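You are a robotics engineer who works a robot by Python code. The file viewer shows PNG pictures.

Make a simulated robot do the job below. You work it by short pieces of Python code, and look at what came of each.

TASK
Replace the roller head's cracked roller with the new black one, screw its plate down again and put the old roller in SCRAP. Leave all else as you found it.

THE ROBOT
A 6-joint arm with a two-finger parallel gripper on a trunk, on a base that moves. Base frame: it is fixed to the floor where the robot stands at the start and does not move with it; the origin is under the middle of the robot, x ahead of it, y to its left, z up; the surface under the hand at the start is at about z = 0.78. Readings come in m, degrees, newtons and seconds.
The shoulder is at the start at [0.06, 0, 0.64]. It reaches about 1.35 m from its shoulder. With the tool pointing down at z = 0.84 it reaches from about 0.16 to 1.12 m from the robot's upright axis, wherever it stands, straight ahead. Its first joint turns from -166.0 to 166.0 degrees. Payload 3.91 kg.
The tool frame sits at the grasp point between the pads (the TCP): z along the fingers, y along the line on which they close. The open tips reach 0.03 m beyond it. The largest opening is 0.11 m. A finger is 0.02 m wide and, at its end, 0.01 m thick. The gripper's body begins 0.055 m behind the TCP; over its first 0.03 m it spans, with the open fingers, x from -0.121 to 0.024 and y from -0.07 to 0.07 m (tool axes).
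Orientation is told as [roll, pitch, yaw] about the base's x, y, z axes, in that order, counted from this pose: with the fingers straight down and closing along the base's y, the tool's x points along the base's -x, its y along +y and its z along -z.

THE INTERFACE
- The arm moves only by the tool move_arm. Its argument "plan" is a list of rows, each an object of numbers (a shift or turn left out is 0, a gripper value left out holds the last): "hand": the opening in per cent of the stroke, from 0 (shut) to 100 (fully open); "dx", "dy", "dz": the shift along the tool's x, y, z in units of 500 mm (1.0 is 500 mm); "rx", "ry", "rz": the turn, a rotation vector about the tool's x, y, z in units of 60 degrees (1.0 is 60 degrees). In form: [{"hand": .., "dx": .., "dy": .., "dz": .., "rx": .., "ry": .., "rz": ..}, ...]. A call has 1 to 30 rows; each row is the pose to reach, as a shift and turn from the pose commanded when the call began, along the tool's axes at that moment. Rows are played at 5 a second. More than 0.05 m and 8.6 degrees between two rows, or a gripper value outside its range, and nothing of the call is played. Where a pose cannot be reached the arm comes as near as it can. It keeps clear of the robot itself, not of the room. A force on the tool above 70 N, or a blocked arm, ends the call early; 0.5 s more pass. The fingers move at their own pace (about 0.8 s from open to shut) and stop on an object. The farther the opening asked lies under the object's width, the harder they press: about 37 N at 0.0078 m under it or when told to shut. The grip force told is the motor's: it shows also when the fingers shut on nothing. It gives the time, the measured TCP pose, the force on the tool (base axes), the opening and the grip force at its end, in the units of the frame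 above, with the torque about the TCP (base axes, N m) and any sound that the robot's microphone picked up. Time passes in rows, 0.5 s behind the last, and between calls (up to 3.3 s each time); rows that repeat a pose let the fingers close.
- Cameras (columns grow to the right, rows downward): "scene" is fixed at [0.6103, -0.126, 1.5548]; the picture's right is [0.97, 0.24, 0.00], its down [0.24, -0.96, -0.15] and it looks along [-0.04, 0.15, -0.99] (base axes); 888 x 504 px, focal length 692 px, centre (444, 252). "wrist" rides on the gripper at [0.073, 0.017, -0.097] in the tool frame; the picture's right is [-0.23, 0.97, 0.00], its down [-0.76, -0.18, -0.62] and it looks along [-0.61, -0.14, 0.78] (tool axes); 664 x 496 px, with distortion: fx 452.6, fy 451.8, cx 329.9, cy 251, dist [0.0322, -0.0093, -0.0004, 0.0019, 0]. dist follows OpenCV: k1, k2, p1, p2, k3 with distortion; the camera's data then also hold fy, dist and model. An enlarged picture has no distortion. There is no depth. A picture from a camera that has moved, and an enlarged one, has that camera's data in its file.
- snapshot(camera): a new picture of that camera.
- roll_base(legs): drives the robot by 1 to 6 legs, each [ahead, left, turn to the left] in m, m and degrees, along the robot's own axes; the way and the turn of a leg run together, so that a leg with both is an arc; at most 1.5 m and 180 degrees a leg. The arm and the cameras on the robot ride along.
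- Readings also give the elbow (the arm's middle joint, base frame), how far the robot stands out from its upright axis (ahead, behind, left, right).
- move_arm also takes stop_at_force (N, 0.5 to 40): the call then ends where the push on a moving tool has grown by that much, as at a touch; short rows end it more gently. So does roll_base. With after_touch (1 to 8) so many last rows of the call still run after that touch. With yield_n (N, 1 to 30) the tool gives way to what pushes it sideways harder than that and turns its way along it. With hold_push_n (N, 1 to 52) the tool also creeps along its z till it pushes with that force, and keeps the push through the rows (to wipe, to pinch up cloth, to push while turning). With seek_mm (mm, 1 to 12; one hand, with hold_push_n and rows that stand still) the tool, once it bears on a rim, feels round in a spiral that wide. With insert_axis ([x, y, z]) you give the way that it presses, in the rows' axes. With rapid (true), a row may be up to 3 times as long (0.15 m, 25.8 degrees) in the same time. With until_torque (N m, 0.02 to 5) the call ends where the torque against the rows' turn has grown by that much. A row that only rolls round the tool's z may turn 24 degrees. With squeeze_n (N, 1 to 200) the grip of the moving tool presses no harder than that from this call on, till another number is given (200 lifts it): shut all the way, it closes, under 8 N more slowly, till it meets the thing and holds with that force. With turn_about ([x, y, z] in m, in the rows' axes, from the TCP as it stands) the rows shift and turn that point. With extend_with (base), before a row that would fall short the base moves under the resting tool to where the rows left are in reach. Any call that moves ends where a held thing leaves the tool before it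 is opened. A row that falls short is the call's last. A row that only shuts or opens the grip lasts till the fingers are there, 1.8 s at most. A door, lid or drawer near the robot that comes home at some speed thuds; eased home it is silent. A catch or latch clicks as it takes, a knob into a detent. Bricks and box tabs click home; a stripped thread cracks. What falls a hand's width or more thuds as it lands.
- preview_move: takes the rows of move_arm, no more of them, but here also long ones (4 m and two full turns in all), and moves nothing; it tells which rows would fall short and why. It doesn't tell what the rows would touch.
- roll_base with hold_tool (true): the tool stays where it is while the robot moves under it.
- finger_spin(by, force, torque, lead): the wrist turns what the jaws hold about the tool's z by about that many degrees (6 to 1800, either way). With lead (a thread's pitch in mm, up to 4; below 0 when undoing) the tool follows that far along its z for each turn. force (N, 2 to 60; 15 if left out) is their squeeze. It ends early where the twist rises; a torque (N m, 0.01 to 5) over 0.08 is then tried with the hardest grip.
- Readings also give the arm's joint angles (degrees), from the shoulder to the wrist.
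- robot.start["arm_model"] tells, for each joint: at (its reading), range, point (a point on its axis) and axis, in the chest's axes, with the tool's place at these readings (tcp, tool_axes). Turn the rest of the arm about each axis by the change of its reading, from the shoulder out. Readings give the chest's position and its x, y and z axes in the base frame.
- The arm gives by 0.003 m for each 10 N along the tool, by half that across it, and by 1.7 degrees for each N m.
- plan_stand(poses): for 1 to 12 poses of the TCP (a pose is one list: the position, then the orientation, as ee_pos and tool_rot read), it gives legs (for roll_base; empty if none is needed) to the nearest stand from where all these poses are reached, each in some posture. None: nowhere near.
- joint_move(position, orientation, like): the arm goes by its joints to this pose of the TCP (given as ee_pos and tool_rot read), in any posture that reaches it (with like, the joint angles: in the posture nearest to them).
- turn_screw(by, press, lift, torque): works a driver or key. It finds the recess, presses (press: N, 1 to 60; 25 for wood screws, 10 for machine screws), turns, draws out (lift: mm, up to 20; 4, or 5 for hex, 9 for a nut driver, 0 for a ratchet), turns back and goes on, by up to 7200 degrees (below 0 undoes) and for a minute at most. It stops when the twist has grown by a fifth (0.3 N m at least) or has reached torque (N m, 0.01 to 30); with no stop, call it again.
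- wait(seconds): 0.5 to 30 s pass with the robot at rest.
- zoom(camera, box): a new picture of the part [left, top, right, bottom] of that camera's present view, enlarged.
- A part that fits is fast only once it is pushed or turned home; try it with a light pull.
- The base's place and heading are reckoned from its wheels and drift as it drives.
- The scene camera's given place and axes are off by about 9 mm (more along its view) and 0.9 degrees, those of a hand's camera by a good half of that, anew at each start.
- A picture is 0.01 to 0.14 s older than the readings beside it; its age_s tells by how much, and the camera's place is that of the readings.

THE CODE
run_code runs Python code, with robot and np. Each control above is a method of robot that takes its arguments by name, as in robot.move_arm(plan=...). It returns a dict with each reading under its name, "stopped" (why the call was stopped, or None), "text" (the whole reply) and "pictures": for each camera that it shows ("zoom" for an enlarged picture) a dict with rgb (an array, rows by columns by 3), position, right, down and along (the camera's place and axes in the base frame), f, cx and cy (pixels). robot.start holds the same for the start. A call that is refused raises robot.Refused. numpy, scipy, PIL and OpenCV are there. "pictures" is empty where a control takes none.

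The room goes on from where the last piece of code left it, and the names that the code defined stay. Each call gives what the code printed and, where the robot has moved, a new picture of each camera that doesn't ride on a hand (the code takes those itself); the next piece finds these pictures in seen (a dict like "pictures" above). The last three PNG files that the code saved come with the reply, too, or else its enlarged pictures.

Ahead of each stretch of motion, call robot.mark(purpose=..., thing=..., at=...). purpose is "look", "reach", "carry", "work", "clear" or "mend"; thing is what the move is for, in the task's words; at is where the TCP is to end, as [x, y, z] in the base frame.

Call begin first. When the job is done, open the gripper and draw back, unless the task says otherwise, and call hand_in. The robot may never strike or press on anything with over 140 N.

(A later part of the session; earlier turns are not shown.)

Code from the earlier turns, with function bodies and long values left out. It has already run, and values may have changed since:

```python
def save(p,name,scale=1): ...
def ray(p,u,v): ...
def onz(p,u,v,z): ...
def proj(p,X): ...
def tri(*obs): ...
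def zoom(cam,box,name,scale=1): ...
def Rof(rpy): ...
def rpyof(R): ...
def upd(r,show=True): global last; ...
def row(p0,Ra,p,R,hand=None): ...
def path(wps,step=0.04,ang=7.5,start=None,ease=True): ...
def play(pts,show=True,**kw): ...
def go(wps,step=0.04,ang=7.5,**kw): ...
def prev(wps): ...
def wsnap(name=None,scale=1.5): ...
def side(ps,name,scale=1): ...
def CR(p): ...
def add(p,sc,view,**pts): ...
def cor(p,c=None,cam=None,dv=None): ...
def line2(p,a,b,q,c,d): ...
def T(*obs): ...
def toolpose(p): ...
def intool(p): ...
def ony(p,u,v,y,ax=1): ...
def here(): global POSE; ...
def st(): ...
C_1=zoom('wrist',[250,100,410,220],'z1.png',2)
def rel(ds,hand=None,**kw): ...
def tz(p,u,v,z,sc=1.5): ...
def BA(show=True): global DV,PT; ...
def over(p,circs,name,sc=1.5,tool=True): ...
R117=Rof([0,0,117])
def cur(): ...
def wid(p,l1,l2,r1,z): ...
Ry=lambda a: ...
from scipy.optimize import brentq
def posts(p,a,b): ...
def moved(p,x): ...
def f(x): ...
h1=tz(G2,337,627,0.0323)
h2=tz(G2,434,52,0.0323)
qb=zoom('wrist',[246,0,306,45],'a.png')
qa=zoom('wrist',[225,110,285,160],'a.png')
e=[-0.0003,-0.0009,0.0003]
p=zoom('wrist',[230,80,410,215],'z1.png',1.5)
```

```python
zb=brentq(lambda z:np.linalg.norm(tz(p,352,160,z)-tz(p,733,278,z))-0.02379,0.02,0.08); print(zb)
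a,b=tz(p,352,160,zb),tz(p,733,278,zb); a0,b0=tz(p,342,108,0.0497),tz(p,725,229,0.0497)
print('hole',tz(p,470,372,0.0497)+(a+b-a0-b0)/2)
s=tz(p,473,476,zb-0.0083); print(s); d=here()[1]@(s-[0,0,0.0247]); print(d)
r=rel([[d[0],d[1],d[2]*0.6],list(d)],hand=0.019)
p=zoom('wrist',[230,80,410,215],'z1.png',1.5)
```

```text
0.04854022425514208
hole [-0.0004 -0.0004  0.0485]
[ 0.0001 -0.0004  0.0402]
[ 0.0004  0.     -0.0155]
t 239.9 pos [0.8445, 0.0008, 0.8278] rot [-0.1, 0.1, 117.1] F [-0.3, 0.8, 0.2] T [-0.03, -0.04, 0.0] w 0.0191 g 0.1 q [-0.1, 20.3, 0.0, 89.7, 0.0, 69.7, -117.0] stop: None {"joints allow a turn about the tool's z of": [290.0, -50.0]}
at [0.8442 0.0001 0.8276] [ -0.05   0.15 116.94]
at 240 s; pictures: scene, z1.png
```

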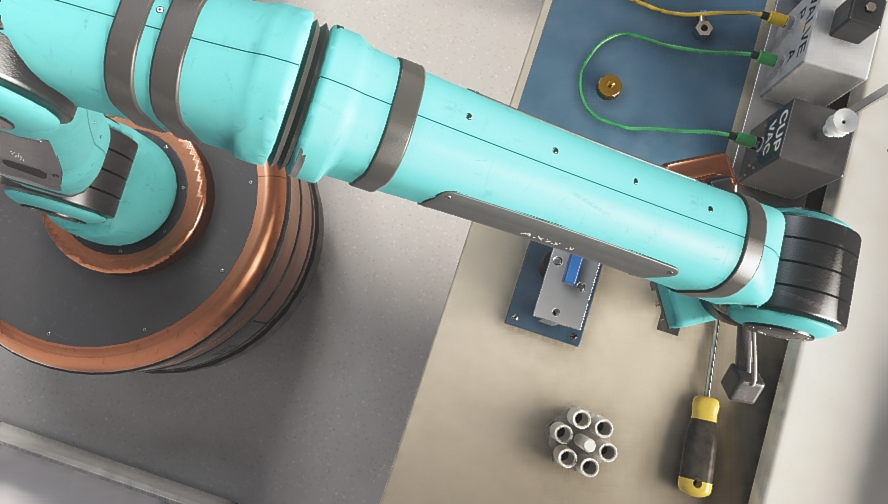

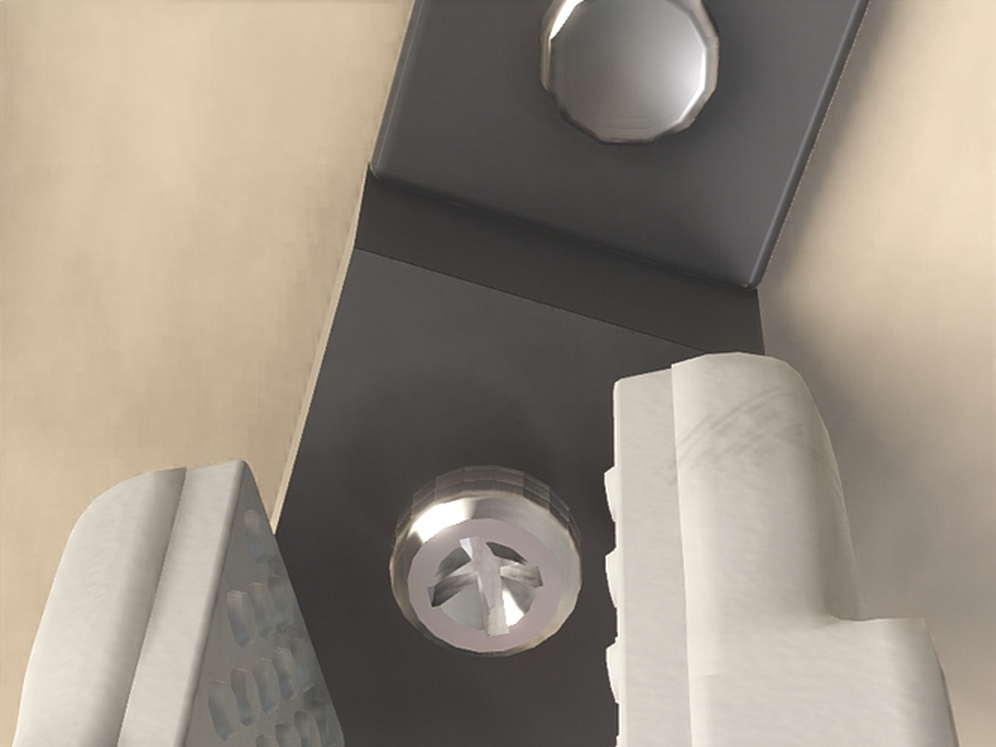

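```python
d=here()[1]@[0.0002,0.001,0.001]
r=rel([list(d),list(d)+[0.0],list(d)+[0.0]],squeeze_n=30)
pa=zoom('wrist',[230,80,410,215],'z0.png',1.5)
if 0.008<r['gripper_width']<0.012:
    robot.mark(purpose='carry',thing='right screw of the plate',at=[0.7095,-0.0503,0.880])
    t,R=cur()
    pts=[(t+[0,0,0.004],R,None),(t+[0,0,0.012],R,None)]
    pts+=path([(t+[-0.003,0,0.055],R117),([0.81,-0.02,0.908],R117),([0.725,-0.0503,0.91],R117),([0.7098,-0.0503,0.903],R117),([0.7098,-0.0503,0.893],R117)],start=pts[-1][:2],step=0.035)
    play(pts); st()
    p=zoom('wrist',[230,80,410,215],'z1.png',1.5)
```

```text
t 240.9 pos [0.8445, 0.0008, 0.8274] rot [-0.1, 0.1, 117.1] F [0.9, 0.7, 0.9] T [0.0, 0.01, 0.02] w 0.0094 g 29.8 q [0.0, 20.3, 0.0, 89.7, 0.0, 69.7, -117.0] stop: None {'mean force': [0.07, 0.21, 1.01], "joints allow a turn about the tool's z of": [290.0, -50.0]}
at [ 0.8436 -0.0007  0.8275] [ -0.07   0.12 117.11]
t 243.3 pos [0.7096, -0.0502, 0.8918] rot [0.0, 0.0, 117.1] F [0.3, -0.2, -0.3] T [0.01, 0.04, 0.01] w 0.0094 g 30.2 q [4.4, 6.4, 0.0, 101.5, 0.0, 71.8, -121.5] stop: None {"joints allow a turn about the tool's z of": [290.0, -50.0]}
at [ 0.7096 -0.0499  0.8908] [  0.01  -0.01 117.13]
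at 243 s; pictures: scene, z0.png, z1.png
```

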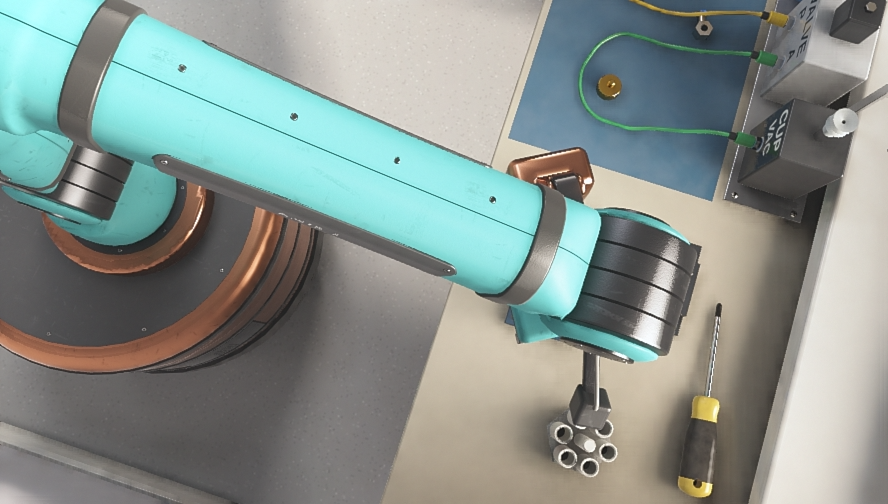

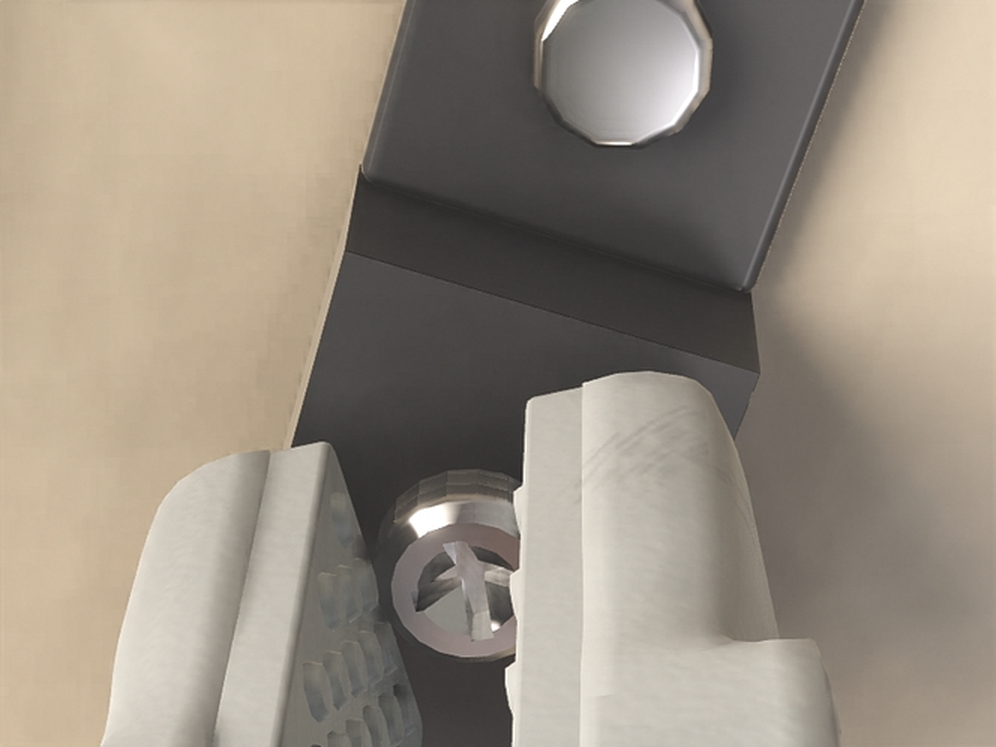

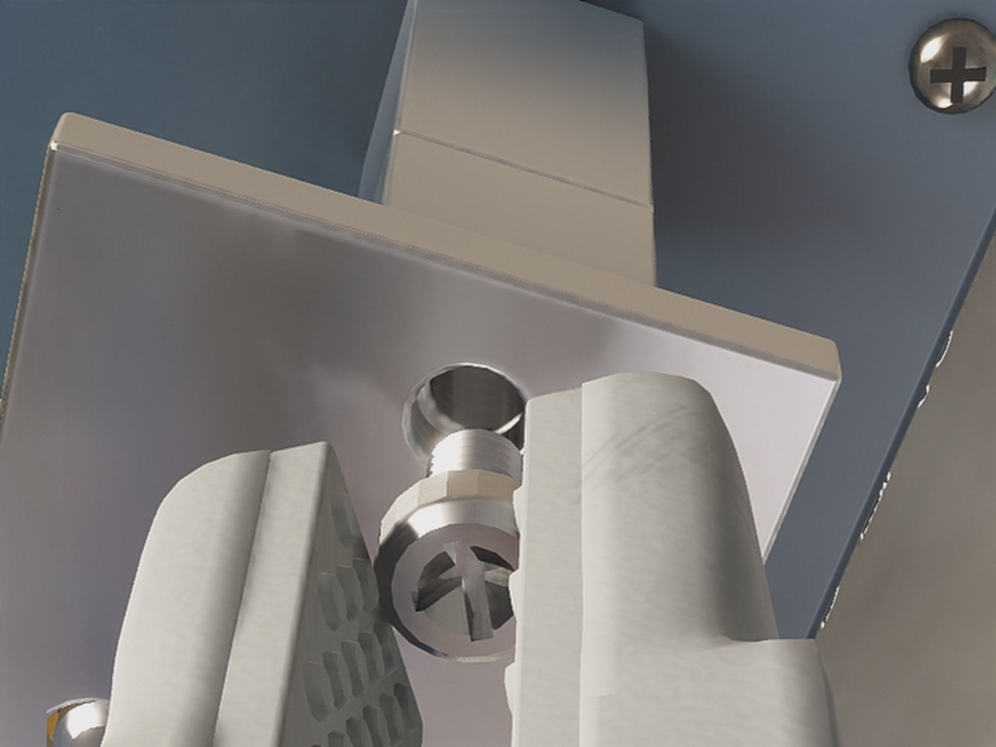

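```python
zp=brentq(lambda z:np.linalg.norm(tz(p,52,148,z)-tz(p,838,379,z))-0.0482,0.02,0.08); print(zp)
h=tz(p,467,422,zp); print('plate hole',h)
s=tz(p,467,590,0.0254); print('head',s)
q=zoom('wrist',[285,138,345,183],'a.png')
over(q,[(h,0.004),(h+[0.0003,0.0005,0.004],0.003),(s+[0,0,0.0135],0.0029)],'a.png')
```

```text
0.0456315879774518
plate hole [ 0.001  -0.0007  0.0456]
head [0.0011 0.0001 0.0254]
at 243 s; pictures: a.png
```

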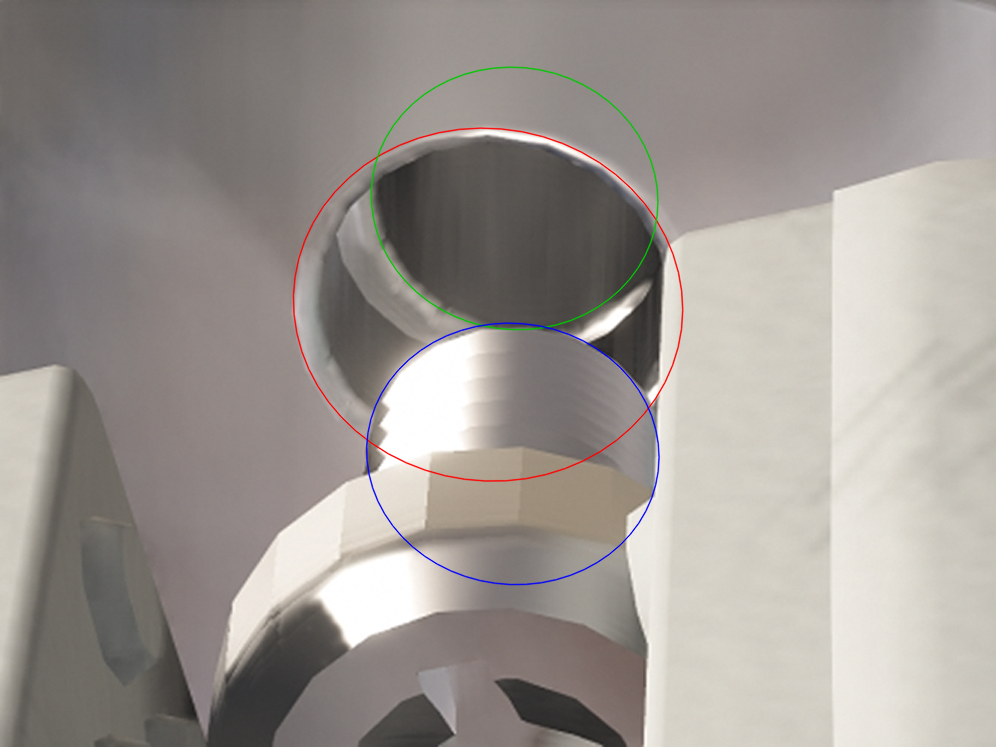

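```python
x,y=0.0002,0.0
r=rel([[x,y,-z] for z in (0.003,0.0055,0.007,0.008,0.009,0.010,0.011,0.012,0.013,0.014,0.015,0.016)],stop_at_force=3)
p=zoom('wrist',[230,80,410,215],'z1.png',1.5)
```

```text
t 245.7 pos [0.7097, -0.0507, 0.8809] rot [-0.1, 0.0, 117.1] F [2.3, 2.2, -2.0] T [0.05, -0.11, 0.01] w 0.0094 g 30.0 q [4.5, 6.7, 0.0, 102.3, 0.1, 70.6, -121.7] stop: stopped in row 10: the force on the tool changed by as much as was asked; the commanded pose now lies on the row's line, as far along as the tool got {"joints allow a turn about the tool's z of": [290.0, -50.0], 'stopped in row 10': "the force on the tool changed by as much as was asked; the commanded pose now lies on the row's line, as far along as the tool got"}
at [ 0.7106 -0.051   0.8801] [ -0.23   0.06 117.02]
at 246 s; pictures: scene, z1.png
```

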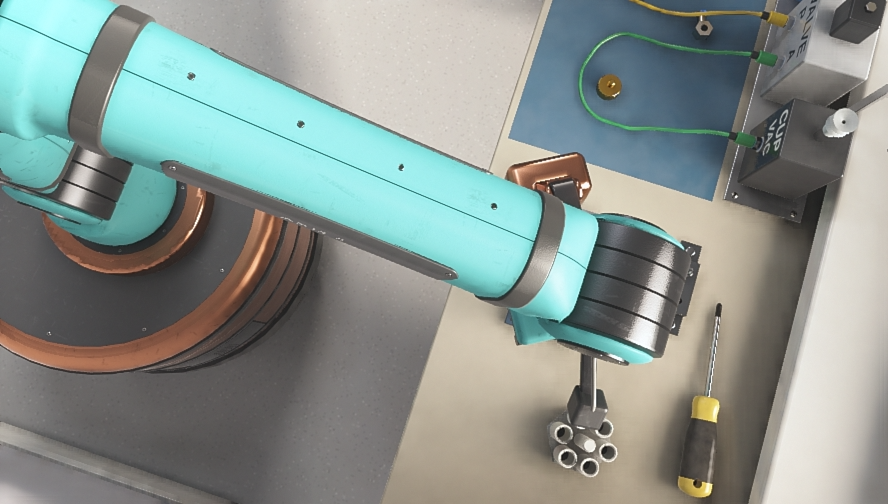

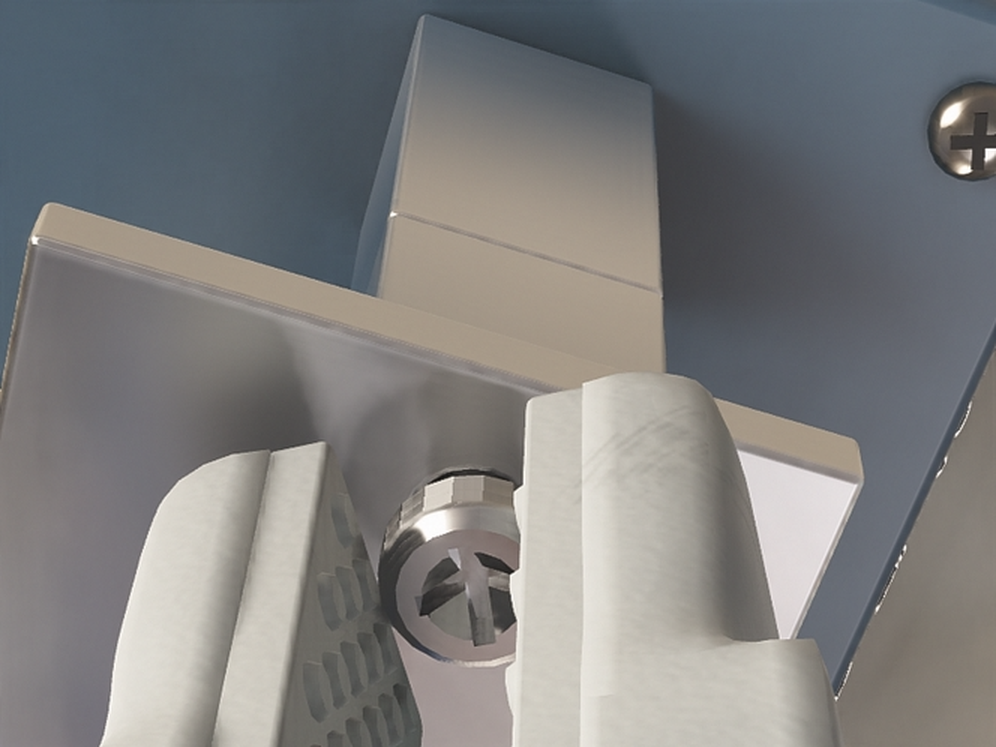

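```python
robot.mark(purpose='work',thing='right screw of the plate',at=[0.7098,-0.0502,0.8755])
r=rel([[0.0004,0.0005,-0.0006]])
r=upd(robot.finger_spin(by=1260,force=20,lead=1.0)); st(); print(r['text'][-300:])
p=zoom('wrist',[230,80,410,215],'z1.png',1.5)
```

```text
t 246.4 pos [0.7094, -0.0505, 0.881] rot [0.0, 0.1, 117.1] F [0.8, -1.2, -0.6] T [-0.03, -0.01, 0.01] w 0.0094 g 30.8 q [4.5, 6.7, 0.0, 102.3, 0.0, 70.7, -121.5] stop: None {"joints allow a turn about the tool's z of": [290.0, -50.0]}
at [ 0.7102 -0.0507  0.8801] [ -0.13   0.11 116.99]
t 293.6 pos [0.7091, -0.0511, 0.8779] rot [0.4, 0.2, -63.0] F [1.3, -0.2, 0.2] T [-0.04, -0.03, 0.0] w 0.0177 g 0.0 q [4.6, 6.7, 0.0, 102.7, 0.5, 70.2, 58.1] stop: None {'mean force': [0.07, 0.94, -1.39], 'fingers rolled': 1260.0, 'strokes': 8}
at [ 0.7084 -0.0511  0.8772] [  0.43   0.29 -62.93]
02.7, 0.5, 70.2, 58.1]
elbow: [0.1735, -0.0099, 1.2231]
robot x, y, heading: [-0.001, -0.0006, 0.0]
stands out: [0.797, 0.305, 0.305, 0.305]
chest position: [0.0619, 0.0008, 0.6391]
chest axes: [[1.0, -0.0002, -0.0035], [0.0002, 1.0, 0.0002], [0.0035, -0.0002, 1.0]]
fingers rolled: 1260.0
strokes: 8
at 294 s; pictures: scene, z1.png
```

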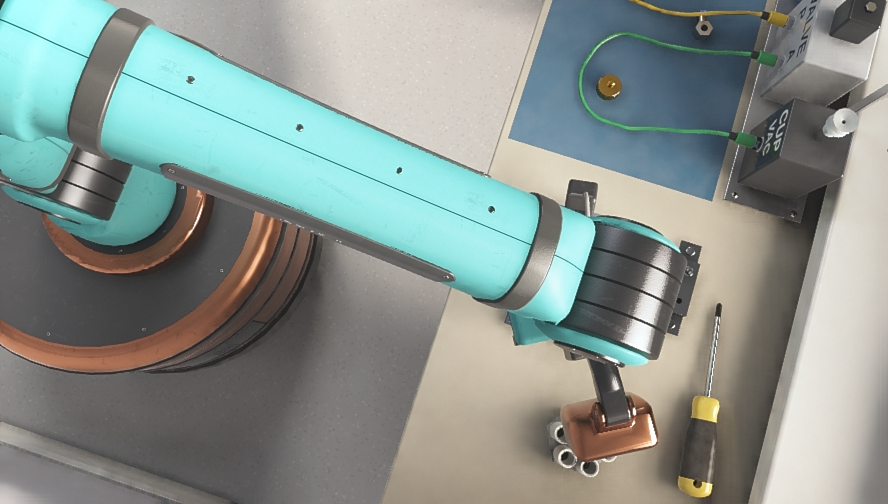

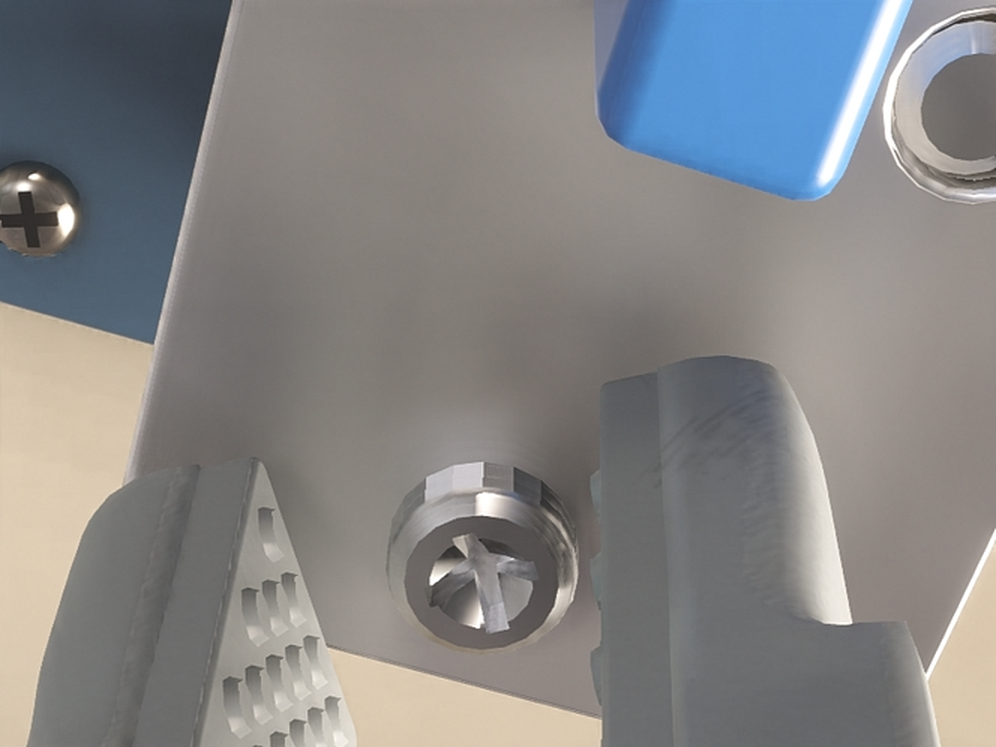

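```python
print(tz(p,483,582,0.0265))
d=here()[1]@[0.0003,0.0006,0.0008]
r=rel([list(d)])
r=upd(robot.finger_spin(by=900,force=25,torque=0.25,lead=1.0)); st(); print(r['text'][-300:])
p=zoom('wrist',[230,80,410,215],'z1.png',1.5)
```

```text
[0.0008 0.0009 0.0265]
t 294.3 pos [0.7101, -0.0497, 0.8769] rot [0.3, 0.2, -63.0] F [-0.3, -0.6, 0.1] T [-0.02, -0.01, -0.01] w 0.0177 g 0.1 q [4.5, 6.8, 0.0, 102.7, 0.5, 70.1, 58.2] stop: None {"joints allow a turn about the tool's z of": [110.0, -230.0]}
at [ 0.7099 -0.0493  0.8772] [  0.37   0.22 -62.82]
t 352.0 pos [0.7094, -0.0533, 0.8755] rot [0.5, 0.1, 57.5] F [-0.2, 0.4, 0.4] T [-0.04, 0.04, -0.01] w 0.0171 g 0.1 q [4.6, 7.0, 0.0, 102.5, 0.1, 70.8, -62.2] stop: None {'mean force': [-0.15, 0.66, 0.47], 'fingers rolled': 900.0, 'strokes': 12}
at [ 0.7099 -0.0519  0.8744] [ 0.56  0.24 57.51]
02.5, 0.1, 70.8, -62.2]
elbow: [0.1779, -0.0106, 1.2231]
robot x, y, heading: [-0.001, -0.0006, 0.0]
stands out: [0.804, 0.305, 0.305, 0.305]
chest position: [0.062, 0.0009, 0.6391]
chest axes: [[1.0, -0.0001, -0.0036], [0.0001, 1.0, 0.0002], [0.0036, -0.0002, 1.0]]
fingers rolled: 900.0
strokes: 12
at 352 s; pictures: scene, z1.png
```

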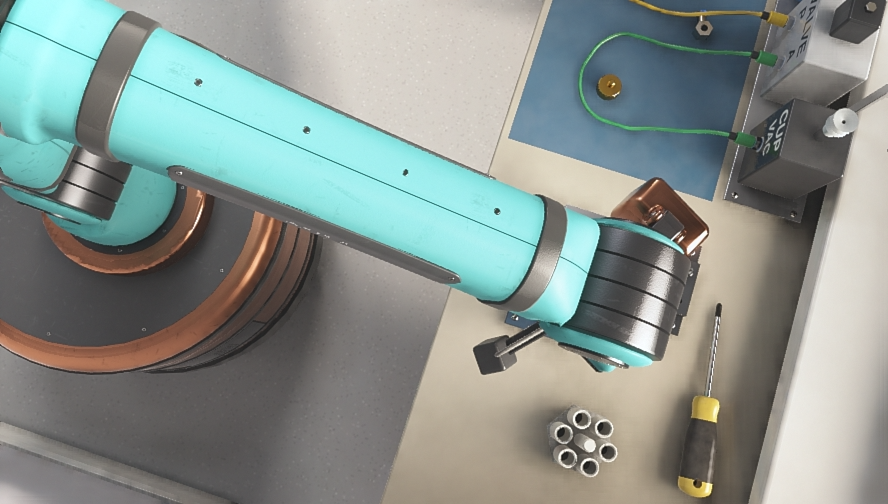

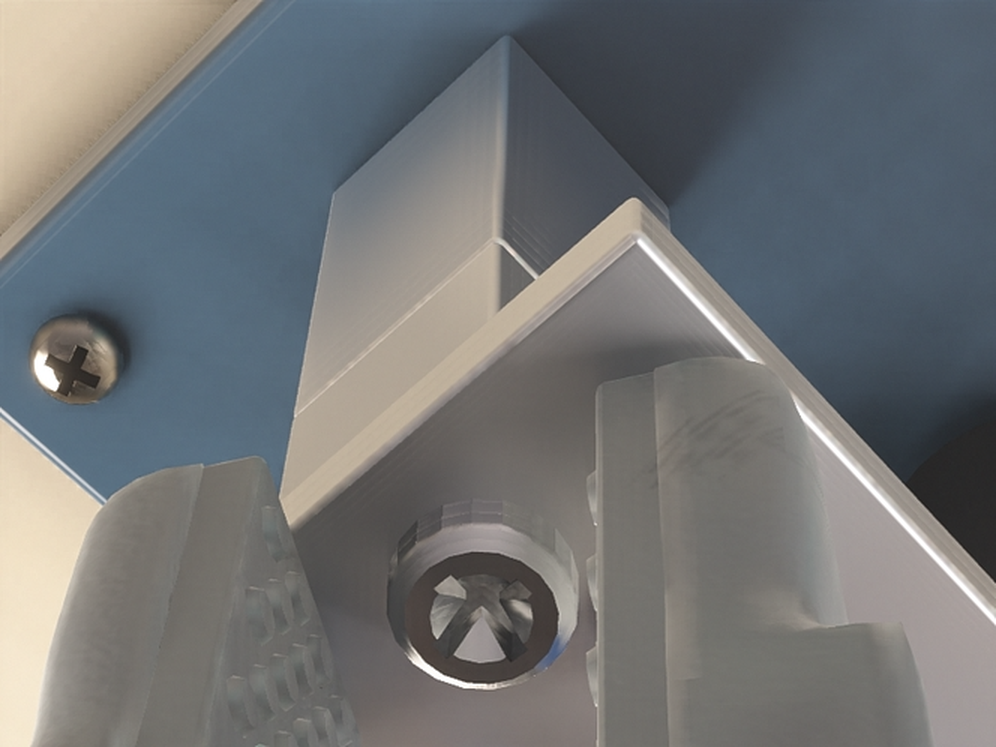

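```python
t,R=here()
arms=[tz(p,*a,0.0255) for a in [(443,583),(524,588),(519,655),(440,648)]]
v1=R@(arms[2]-arms[0]);v2=R@(arms[3]-arms[1]); print([np.degrees(np.arctan2(v[1],v[0]))%90 for v in (v1,v2)],np.linalg.norm(v1),np.linalg.norm(v2))
a=[onz(cor(C_1),u/2,v/2,0.8493) for u,v in [(497,418),(641,387),(548,337),(586,468)]]; print([np.degrees(np.arctan2(v[1],v[0]))%90 for v in (a[1]-a[0],a[3]-a[2])],np.linalg.norm(a[1]-a[0]),np.linalg.norm(a[3]-a[2]))
q=zoom('wrist',[288,165,348,210],'a.png',1.5)
print(tz(p,483,615,0.0255), 'corner',tz(p,638,238,0.0295), R.T@(PT['pNR']-PT['sR']))
w14=wsnap('w.png',2)
```

```text
[np.float64(86.02573955029763), np.float64(83.89430149129619)] 0.0062493056844172695 0.006175252525230543
[np.float64(86.7108846931502), np.float64(87.35557183041071)] 0.006397824518446375 0.0063207364239109606
[-0.0007  0.0005  0.0255] corner [0.0172 0.0132 0.0295] [0.0182 0.0136 0.0039]
at 352 s; pictures: a.png, w.png
```

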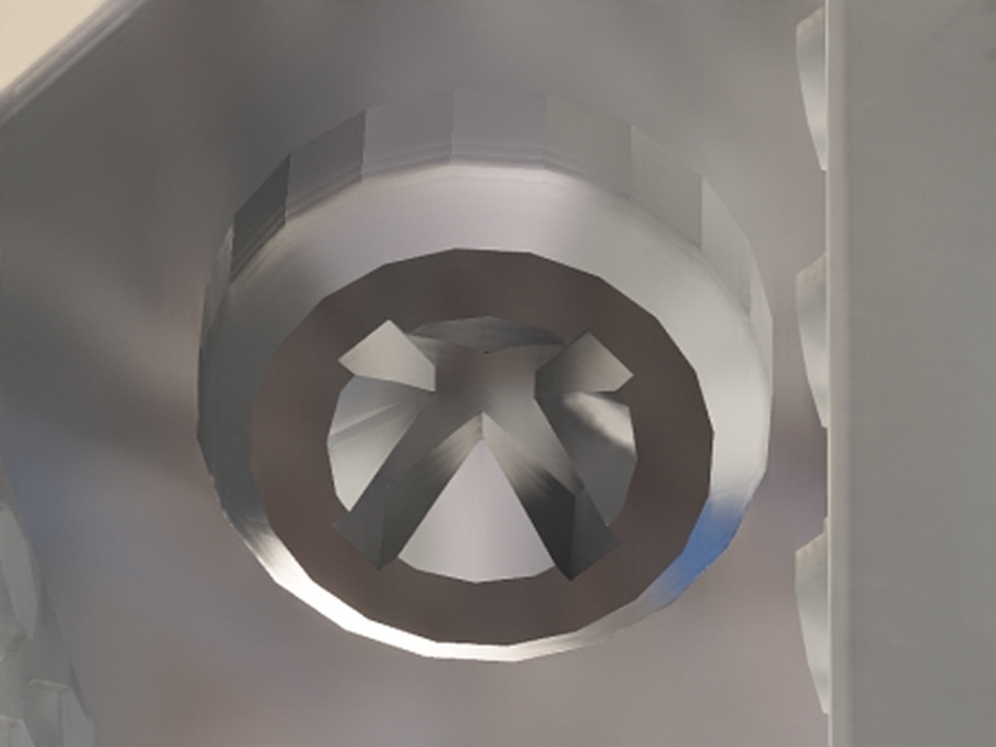

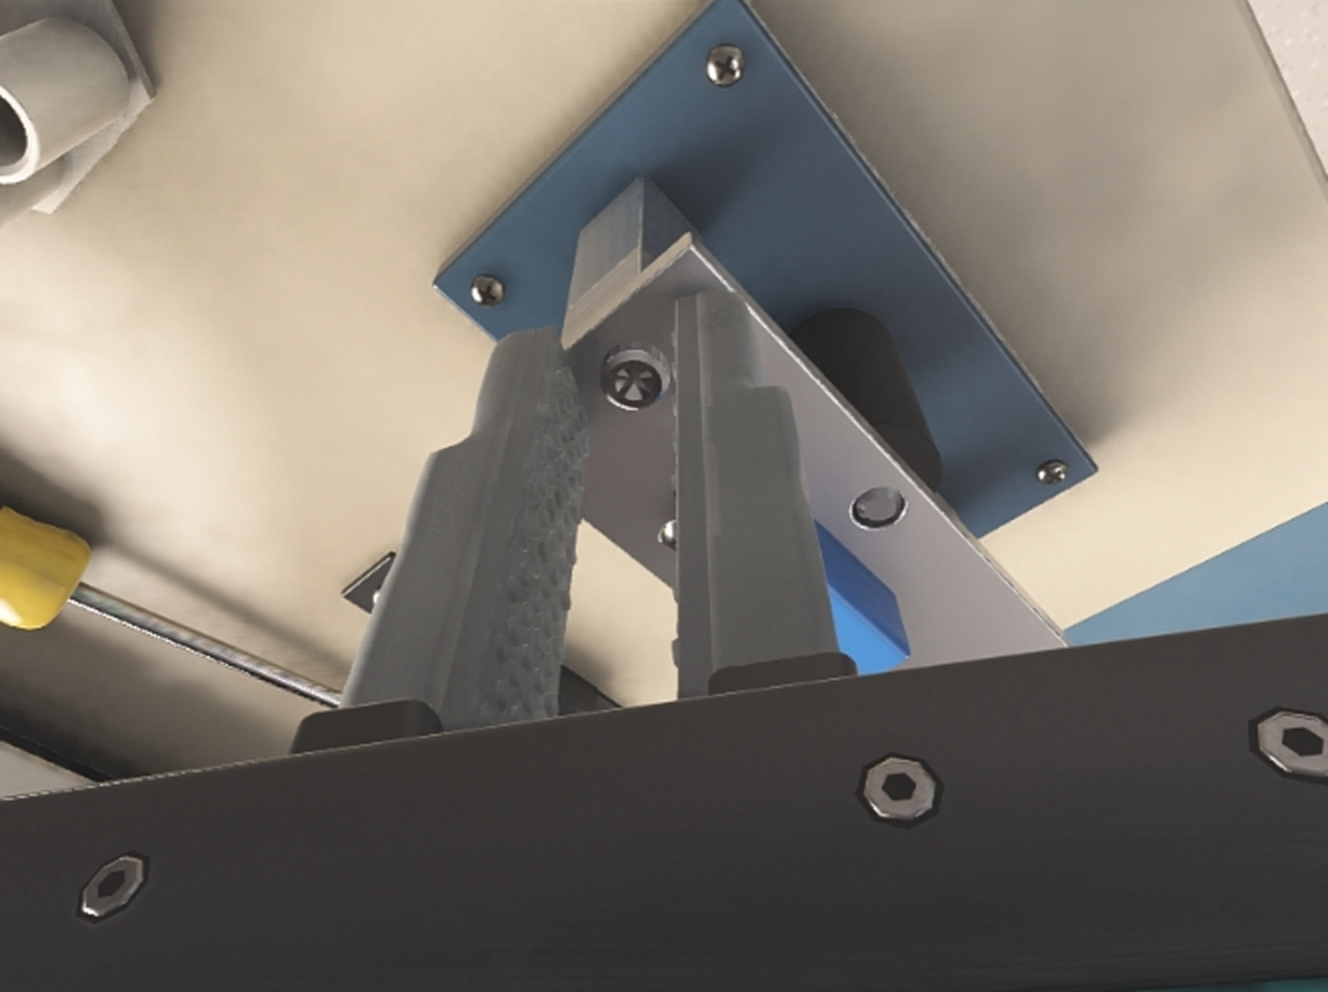

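```python
def cross(q,pts,z=0.0255):
    R=toolpose(q)[1]; a=[tz(q,*u,z) for u in pts]; return [round(float(np.degrees(np.arctan2(v[1],v[0]))%90),1) for v in (R@(a[2]-a[0]),R@(a[3]-a[1]))]
print(cross(q,[(364,340),(611,353),(596,559),(358,547)]))
b=dict(dx=-0.0008/0.5,dy=0.0003/0.5,dz=-0.0002/0.5)
r=upd(robot.move_arm(plan=[dict(b),dict(b,hand=0),dict(b,hand=0)]+[dict(b,hand=0,rz=a/60) for a in (4,8,12,16,20)],squeeze_n=200,until_torque=0.3))
q=zoom('wrist',[288,165,348,210],'a.png',1.5); st()
```

```text
[86.1, 85.9]
t 355.1 pos [0.7085, -0.0512, 0.8756] rot [0.0, -0.1, 37.7] F [-0.7, 1.0, 1.8] T [0.0, -0.01, 0.08] w 0.0091 g 36.6 q [4.5, 6.8, 0.0, 102.7, 0.1, 70.2, -42.2] stop: None {"joints allow a turn about the tool's z of": [210.0, -130.0]}
at [ 0.7094 -0.0507  0.8758] [ 0.01 -0.17 37.57]
at 355 s; pictures: scene, a.png
```

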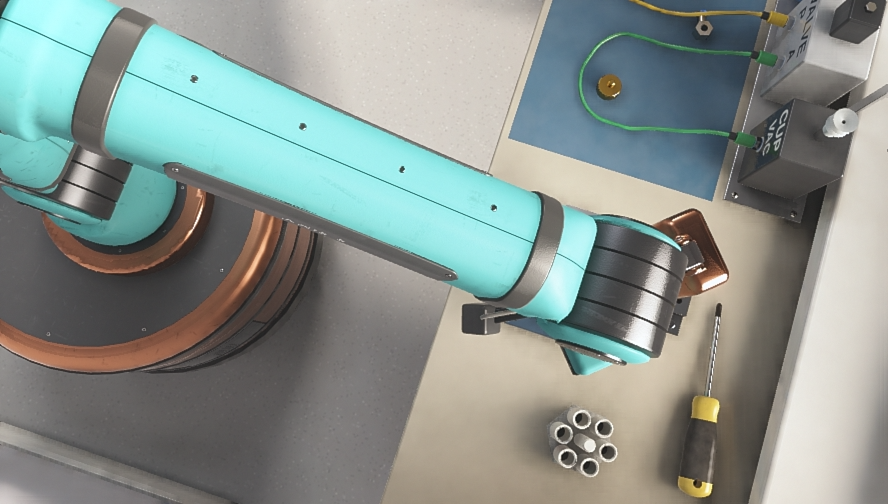

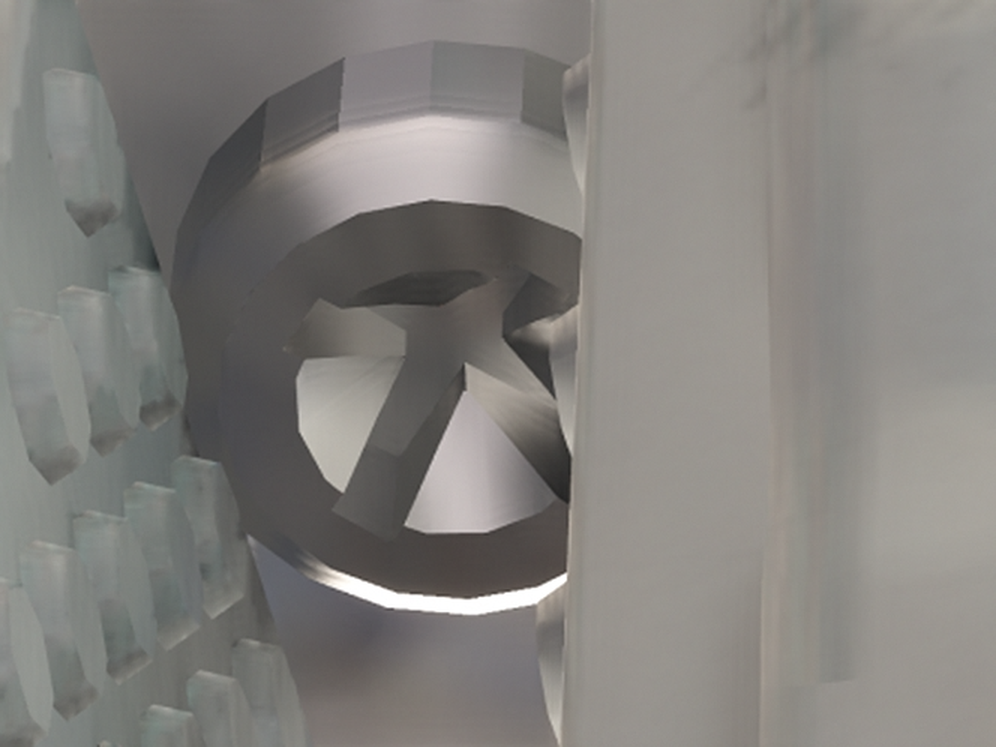

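```python
robot.mark(purpose='clear',thing='right screw of the plate',at=[0.709,-0.051,0.90])
r=rel([[0,0,0],[0,0,0],[0,0,0.006],[0,0,0.026]],hand=0.019)
qR=zoom('wrist',[288,125,348,170],'z0.png',1.5)
robot.mark(purpose='reach',thing='left screw of the plate',at=[0.845,0.032,0.8265])
go([([0.73,-0.045,0.915],Rof([0,0,50])),([0.82,0.02,0.91],Rof([0,0,108])),([0.8448,0.032,0.875],R117),([0.8448,0.032,0.838],R117)],ang=8.3); st()
p=zoom('wrist',[230,80,410,215],'z1.png',1.5)
sz=zoom('scene',[520,195,630,335],'z2.png',1.5)
```

```text
t 356.7 pos [0.7108, -0.05, 0.9023] rot [0.2, -0.1, 37.4] F [0.1, -0.7, -0.2] T [0.0, 0.0, 0.02] w 0.0191 g 0.0 q [4.4, 6.3, 0.0, 100.5, 0.1, 73.0, -41.9] stop: None {"joints allow a turn about the tool's z of": [210.0, -130.0]}
at [ 0.7106 -0.0498  0.9016] [ 0.05 -0.07 37.5 ]
t 359.7 pos [0.8419, 0.0317, 0.8388] rot [0.3, 0.0, 117.0] F [-0.2, -0.3, 0.0] T [0.01, 0.0, 0.01] w 0.0191 g 0.0 q [-2.4, 20.1, 0.0, 88.8, -0.1, 71.1, -114.7] stop: None {"joints allow a turn about the tool's z of": [280.0, -50.0]}
at [0.8419 0.0308 0.839 ] [  0.34   0.02 116.99]
at 360 s; pictures: scene, z0.png, z1.png, z2.png
```

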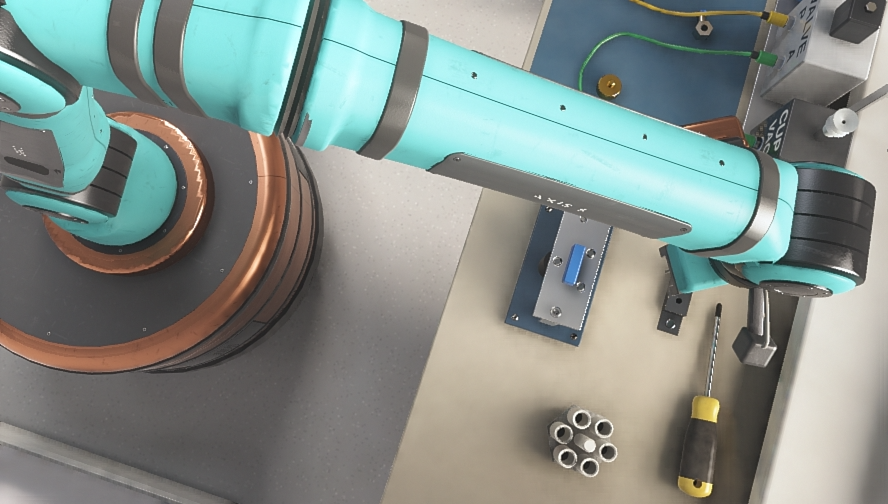

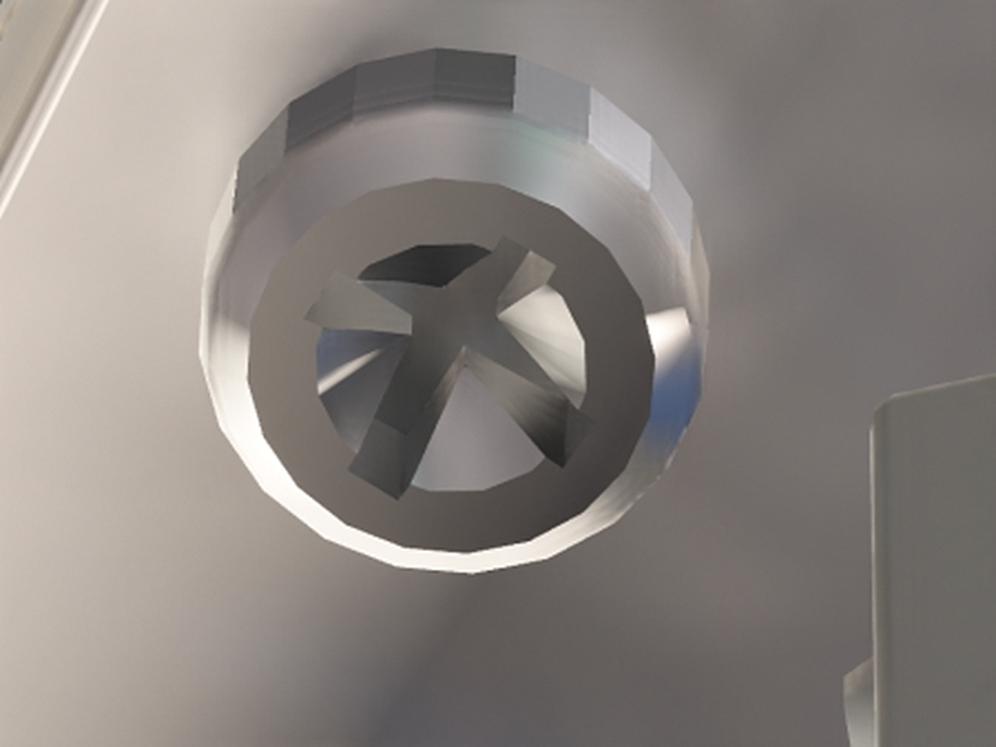

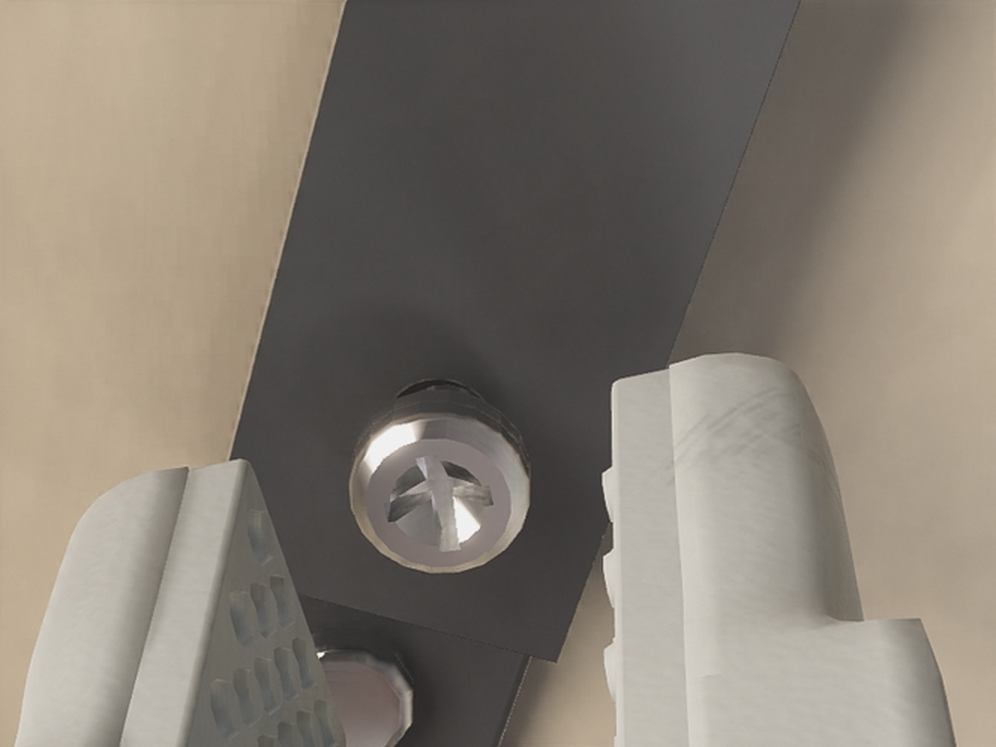

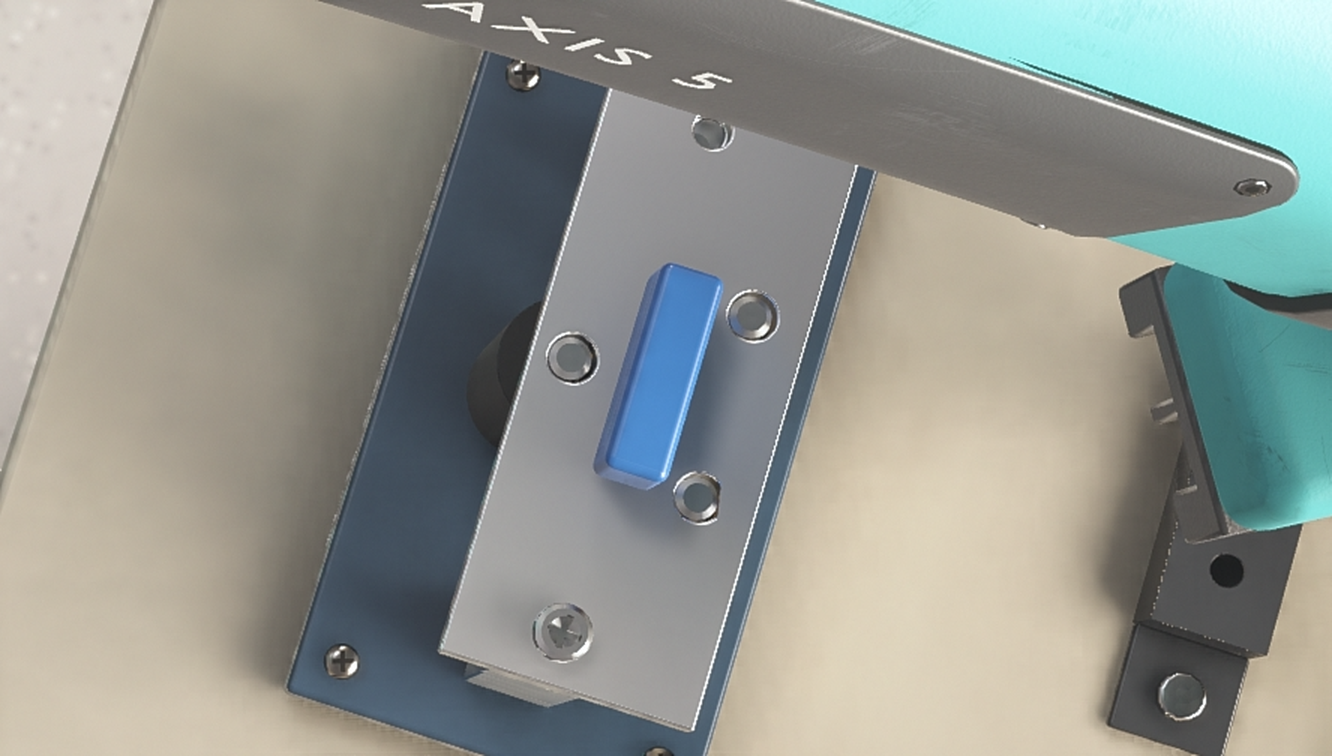

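```python
print('right cross',cross(qR,[(319,294),(531,251),(580,443),(373,485)],0.052))
zb=brentq(lambda z:(wid(p,(347,0),(230,458),(801,0),z)+wid(p,(347,0),(230,458),(556,662),z))/2-0.02375,0.02,0.08); print(zb,cur()[0][2]-0.7937)
zb=(zb+cur()[0][2]-0.7937)/2
s=tz(p,440,502,zb-0.0083); print(s); d=here()[1]@(s-[0.0006,0,0.0247]); print(d)
r=rel([[d[0],d[1],d[2]*0.4],list(d)])
p=zoom('wrist',[230,80,410,215],'z1.png',1.5)
```

```text
right cross [82.3, 81.7]
0.04505300773715431 0.04518804816343869
[ 0.0007 -0.0021  0.0368]
[ 0.0018  0.0009 -0.0121]
t 360.5 pos [0.8457, 0.0317, 0.8262] rot [0.2, 0.0, 117.0] F [0.2, 0.1, 0.3] T [0.01, 0.0, -0.02] w 0.0191 g 0.2 q [-2.4, 20.6, 0.0, 89.3, -0.1, 70.1, -114.6] stop: None {"joints allow a turn about the tool's z of": [280.0, -50.0]}
at [0.8463 0.0312 0.8263] [  0.27   0.02 116.95]
at 361 s; pictures: scene, z1.png
```

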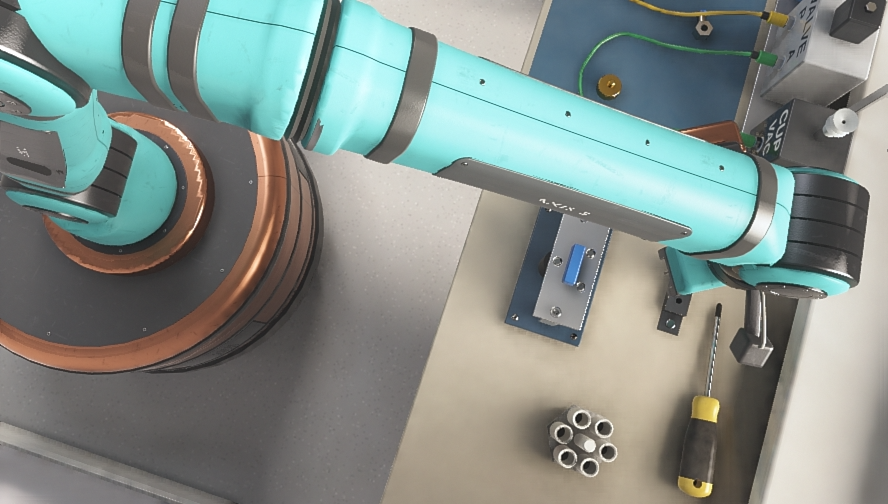

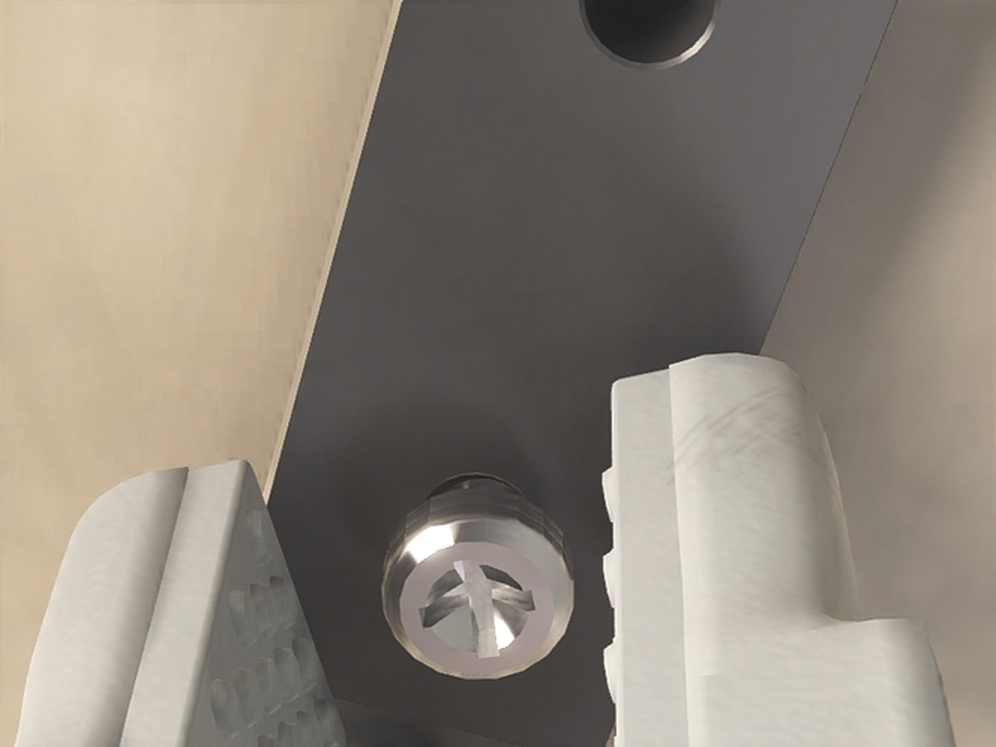

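```python
q=zoom('wrist',[288,162,348,207],'a.png',1.5)
```

```text
at 361 s; pictures: a.png
```

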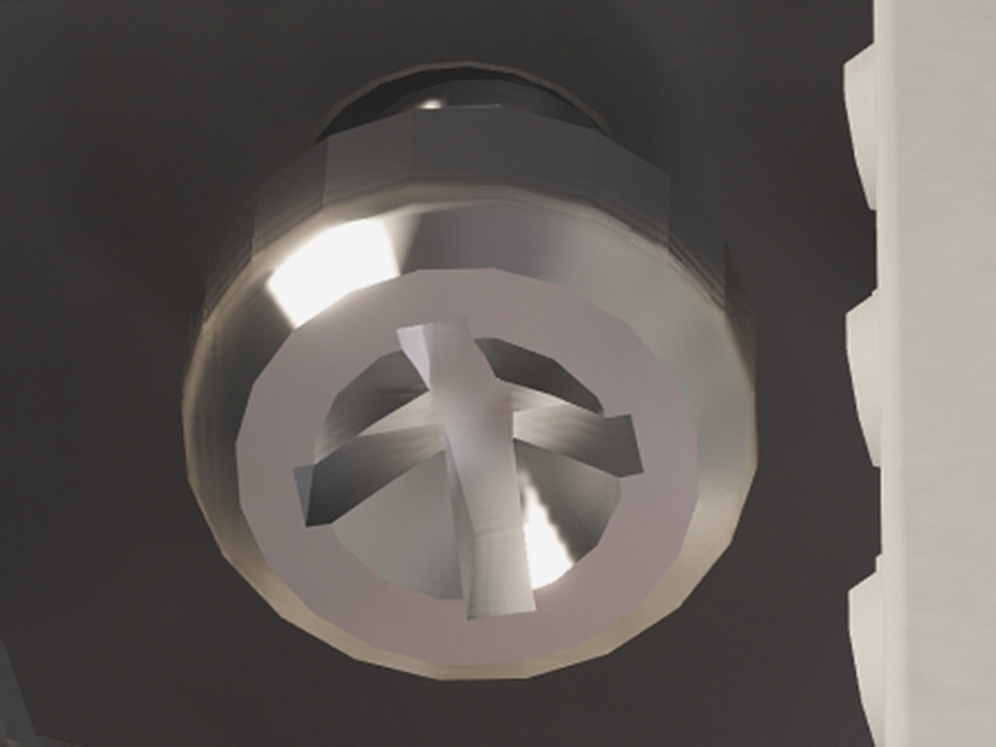

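```python
print(tz(q,468,466,0.0255))
d=here()[1]@[-0.0007,0.0004,0.0003]
r=rel([list(d),list(d)+[0.0],list(d)+[0.0]])
if 0.008<r['gripper_width']<0.012:
    robot.mark(purpose='carry',thing='left screw of the plate',at=[0.7155,0.0492,0.880])
    t,R=cur()
    pts=[(t+[0,0,0.004],R,None),(t+[0,0,0.012],R,None)]
    pts+=path([(t+[-0.003,0,0.055],R117),([0.81,0.038,0.908],R117),([0.731,0.0492,0.91],R117),([0.7157,0.0492,0.903],R117),([0.7157,0.0492,0.893],R117)],start=pts[-1][:2],step=0.035)
    play(pts); st()
    p=zoom('wrist',[230,80,410,215],'z1.png',1.5); w15=wsnap('w.png',2)
```

```text
[-0.0002  0.0003  0.0255]
t 361.4 pos [0.8454, 0.0331, 0.8267] rot [0.3, 0.0, 117.0] F [0.2, 0.7, 0.7] T [-0.02, -0.01, -0.01] w 0.0094 g 36.8 q [-2.4, 20.6, 0.0, 89.3, -0.1, 70.1, -114.5] stop: None {'mean force': [0.3, -0.08, 0.51], "joints allow a turn about the tool's z of": [280.0, -50.0]}
at [0.8442 0.0334 0.8249] [  0.33   0.13 116.96]
t 363.8 pos [0.7153, 0.0498, 0.8919] rot [-0.2, -0.3, 117.0] F [-0.5, -0.3, -0.5] T [0.02, -0.04, 0.01] w 0.0093 g 37.0 q [-4.2, 7.0, 0.0, 100.8, 0.3, 72.0, -112.9] stop: None {"joints allow a turn about the tool's z of": [280.0, -60.0]}
at [0.716  0.0493 0.8925] [ -0.18  -0.3  116.9 ]
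at 364 s; pictures: scene, z1.png, w.png
```

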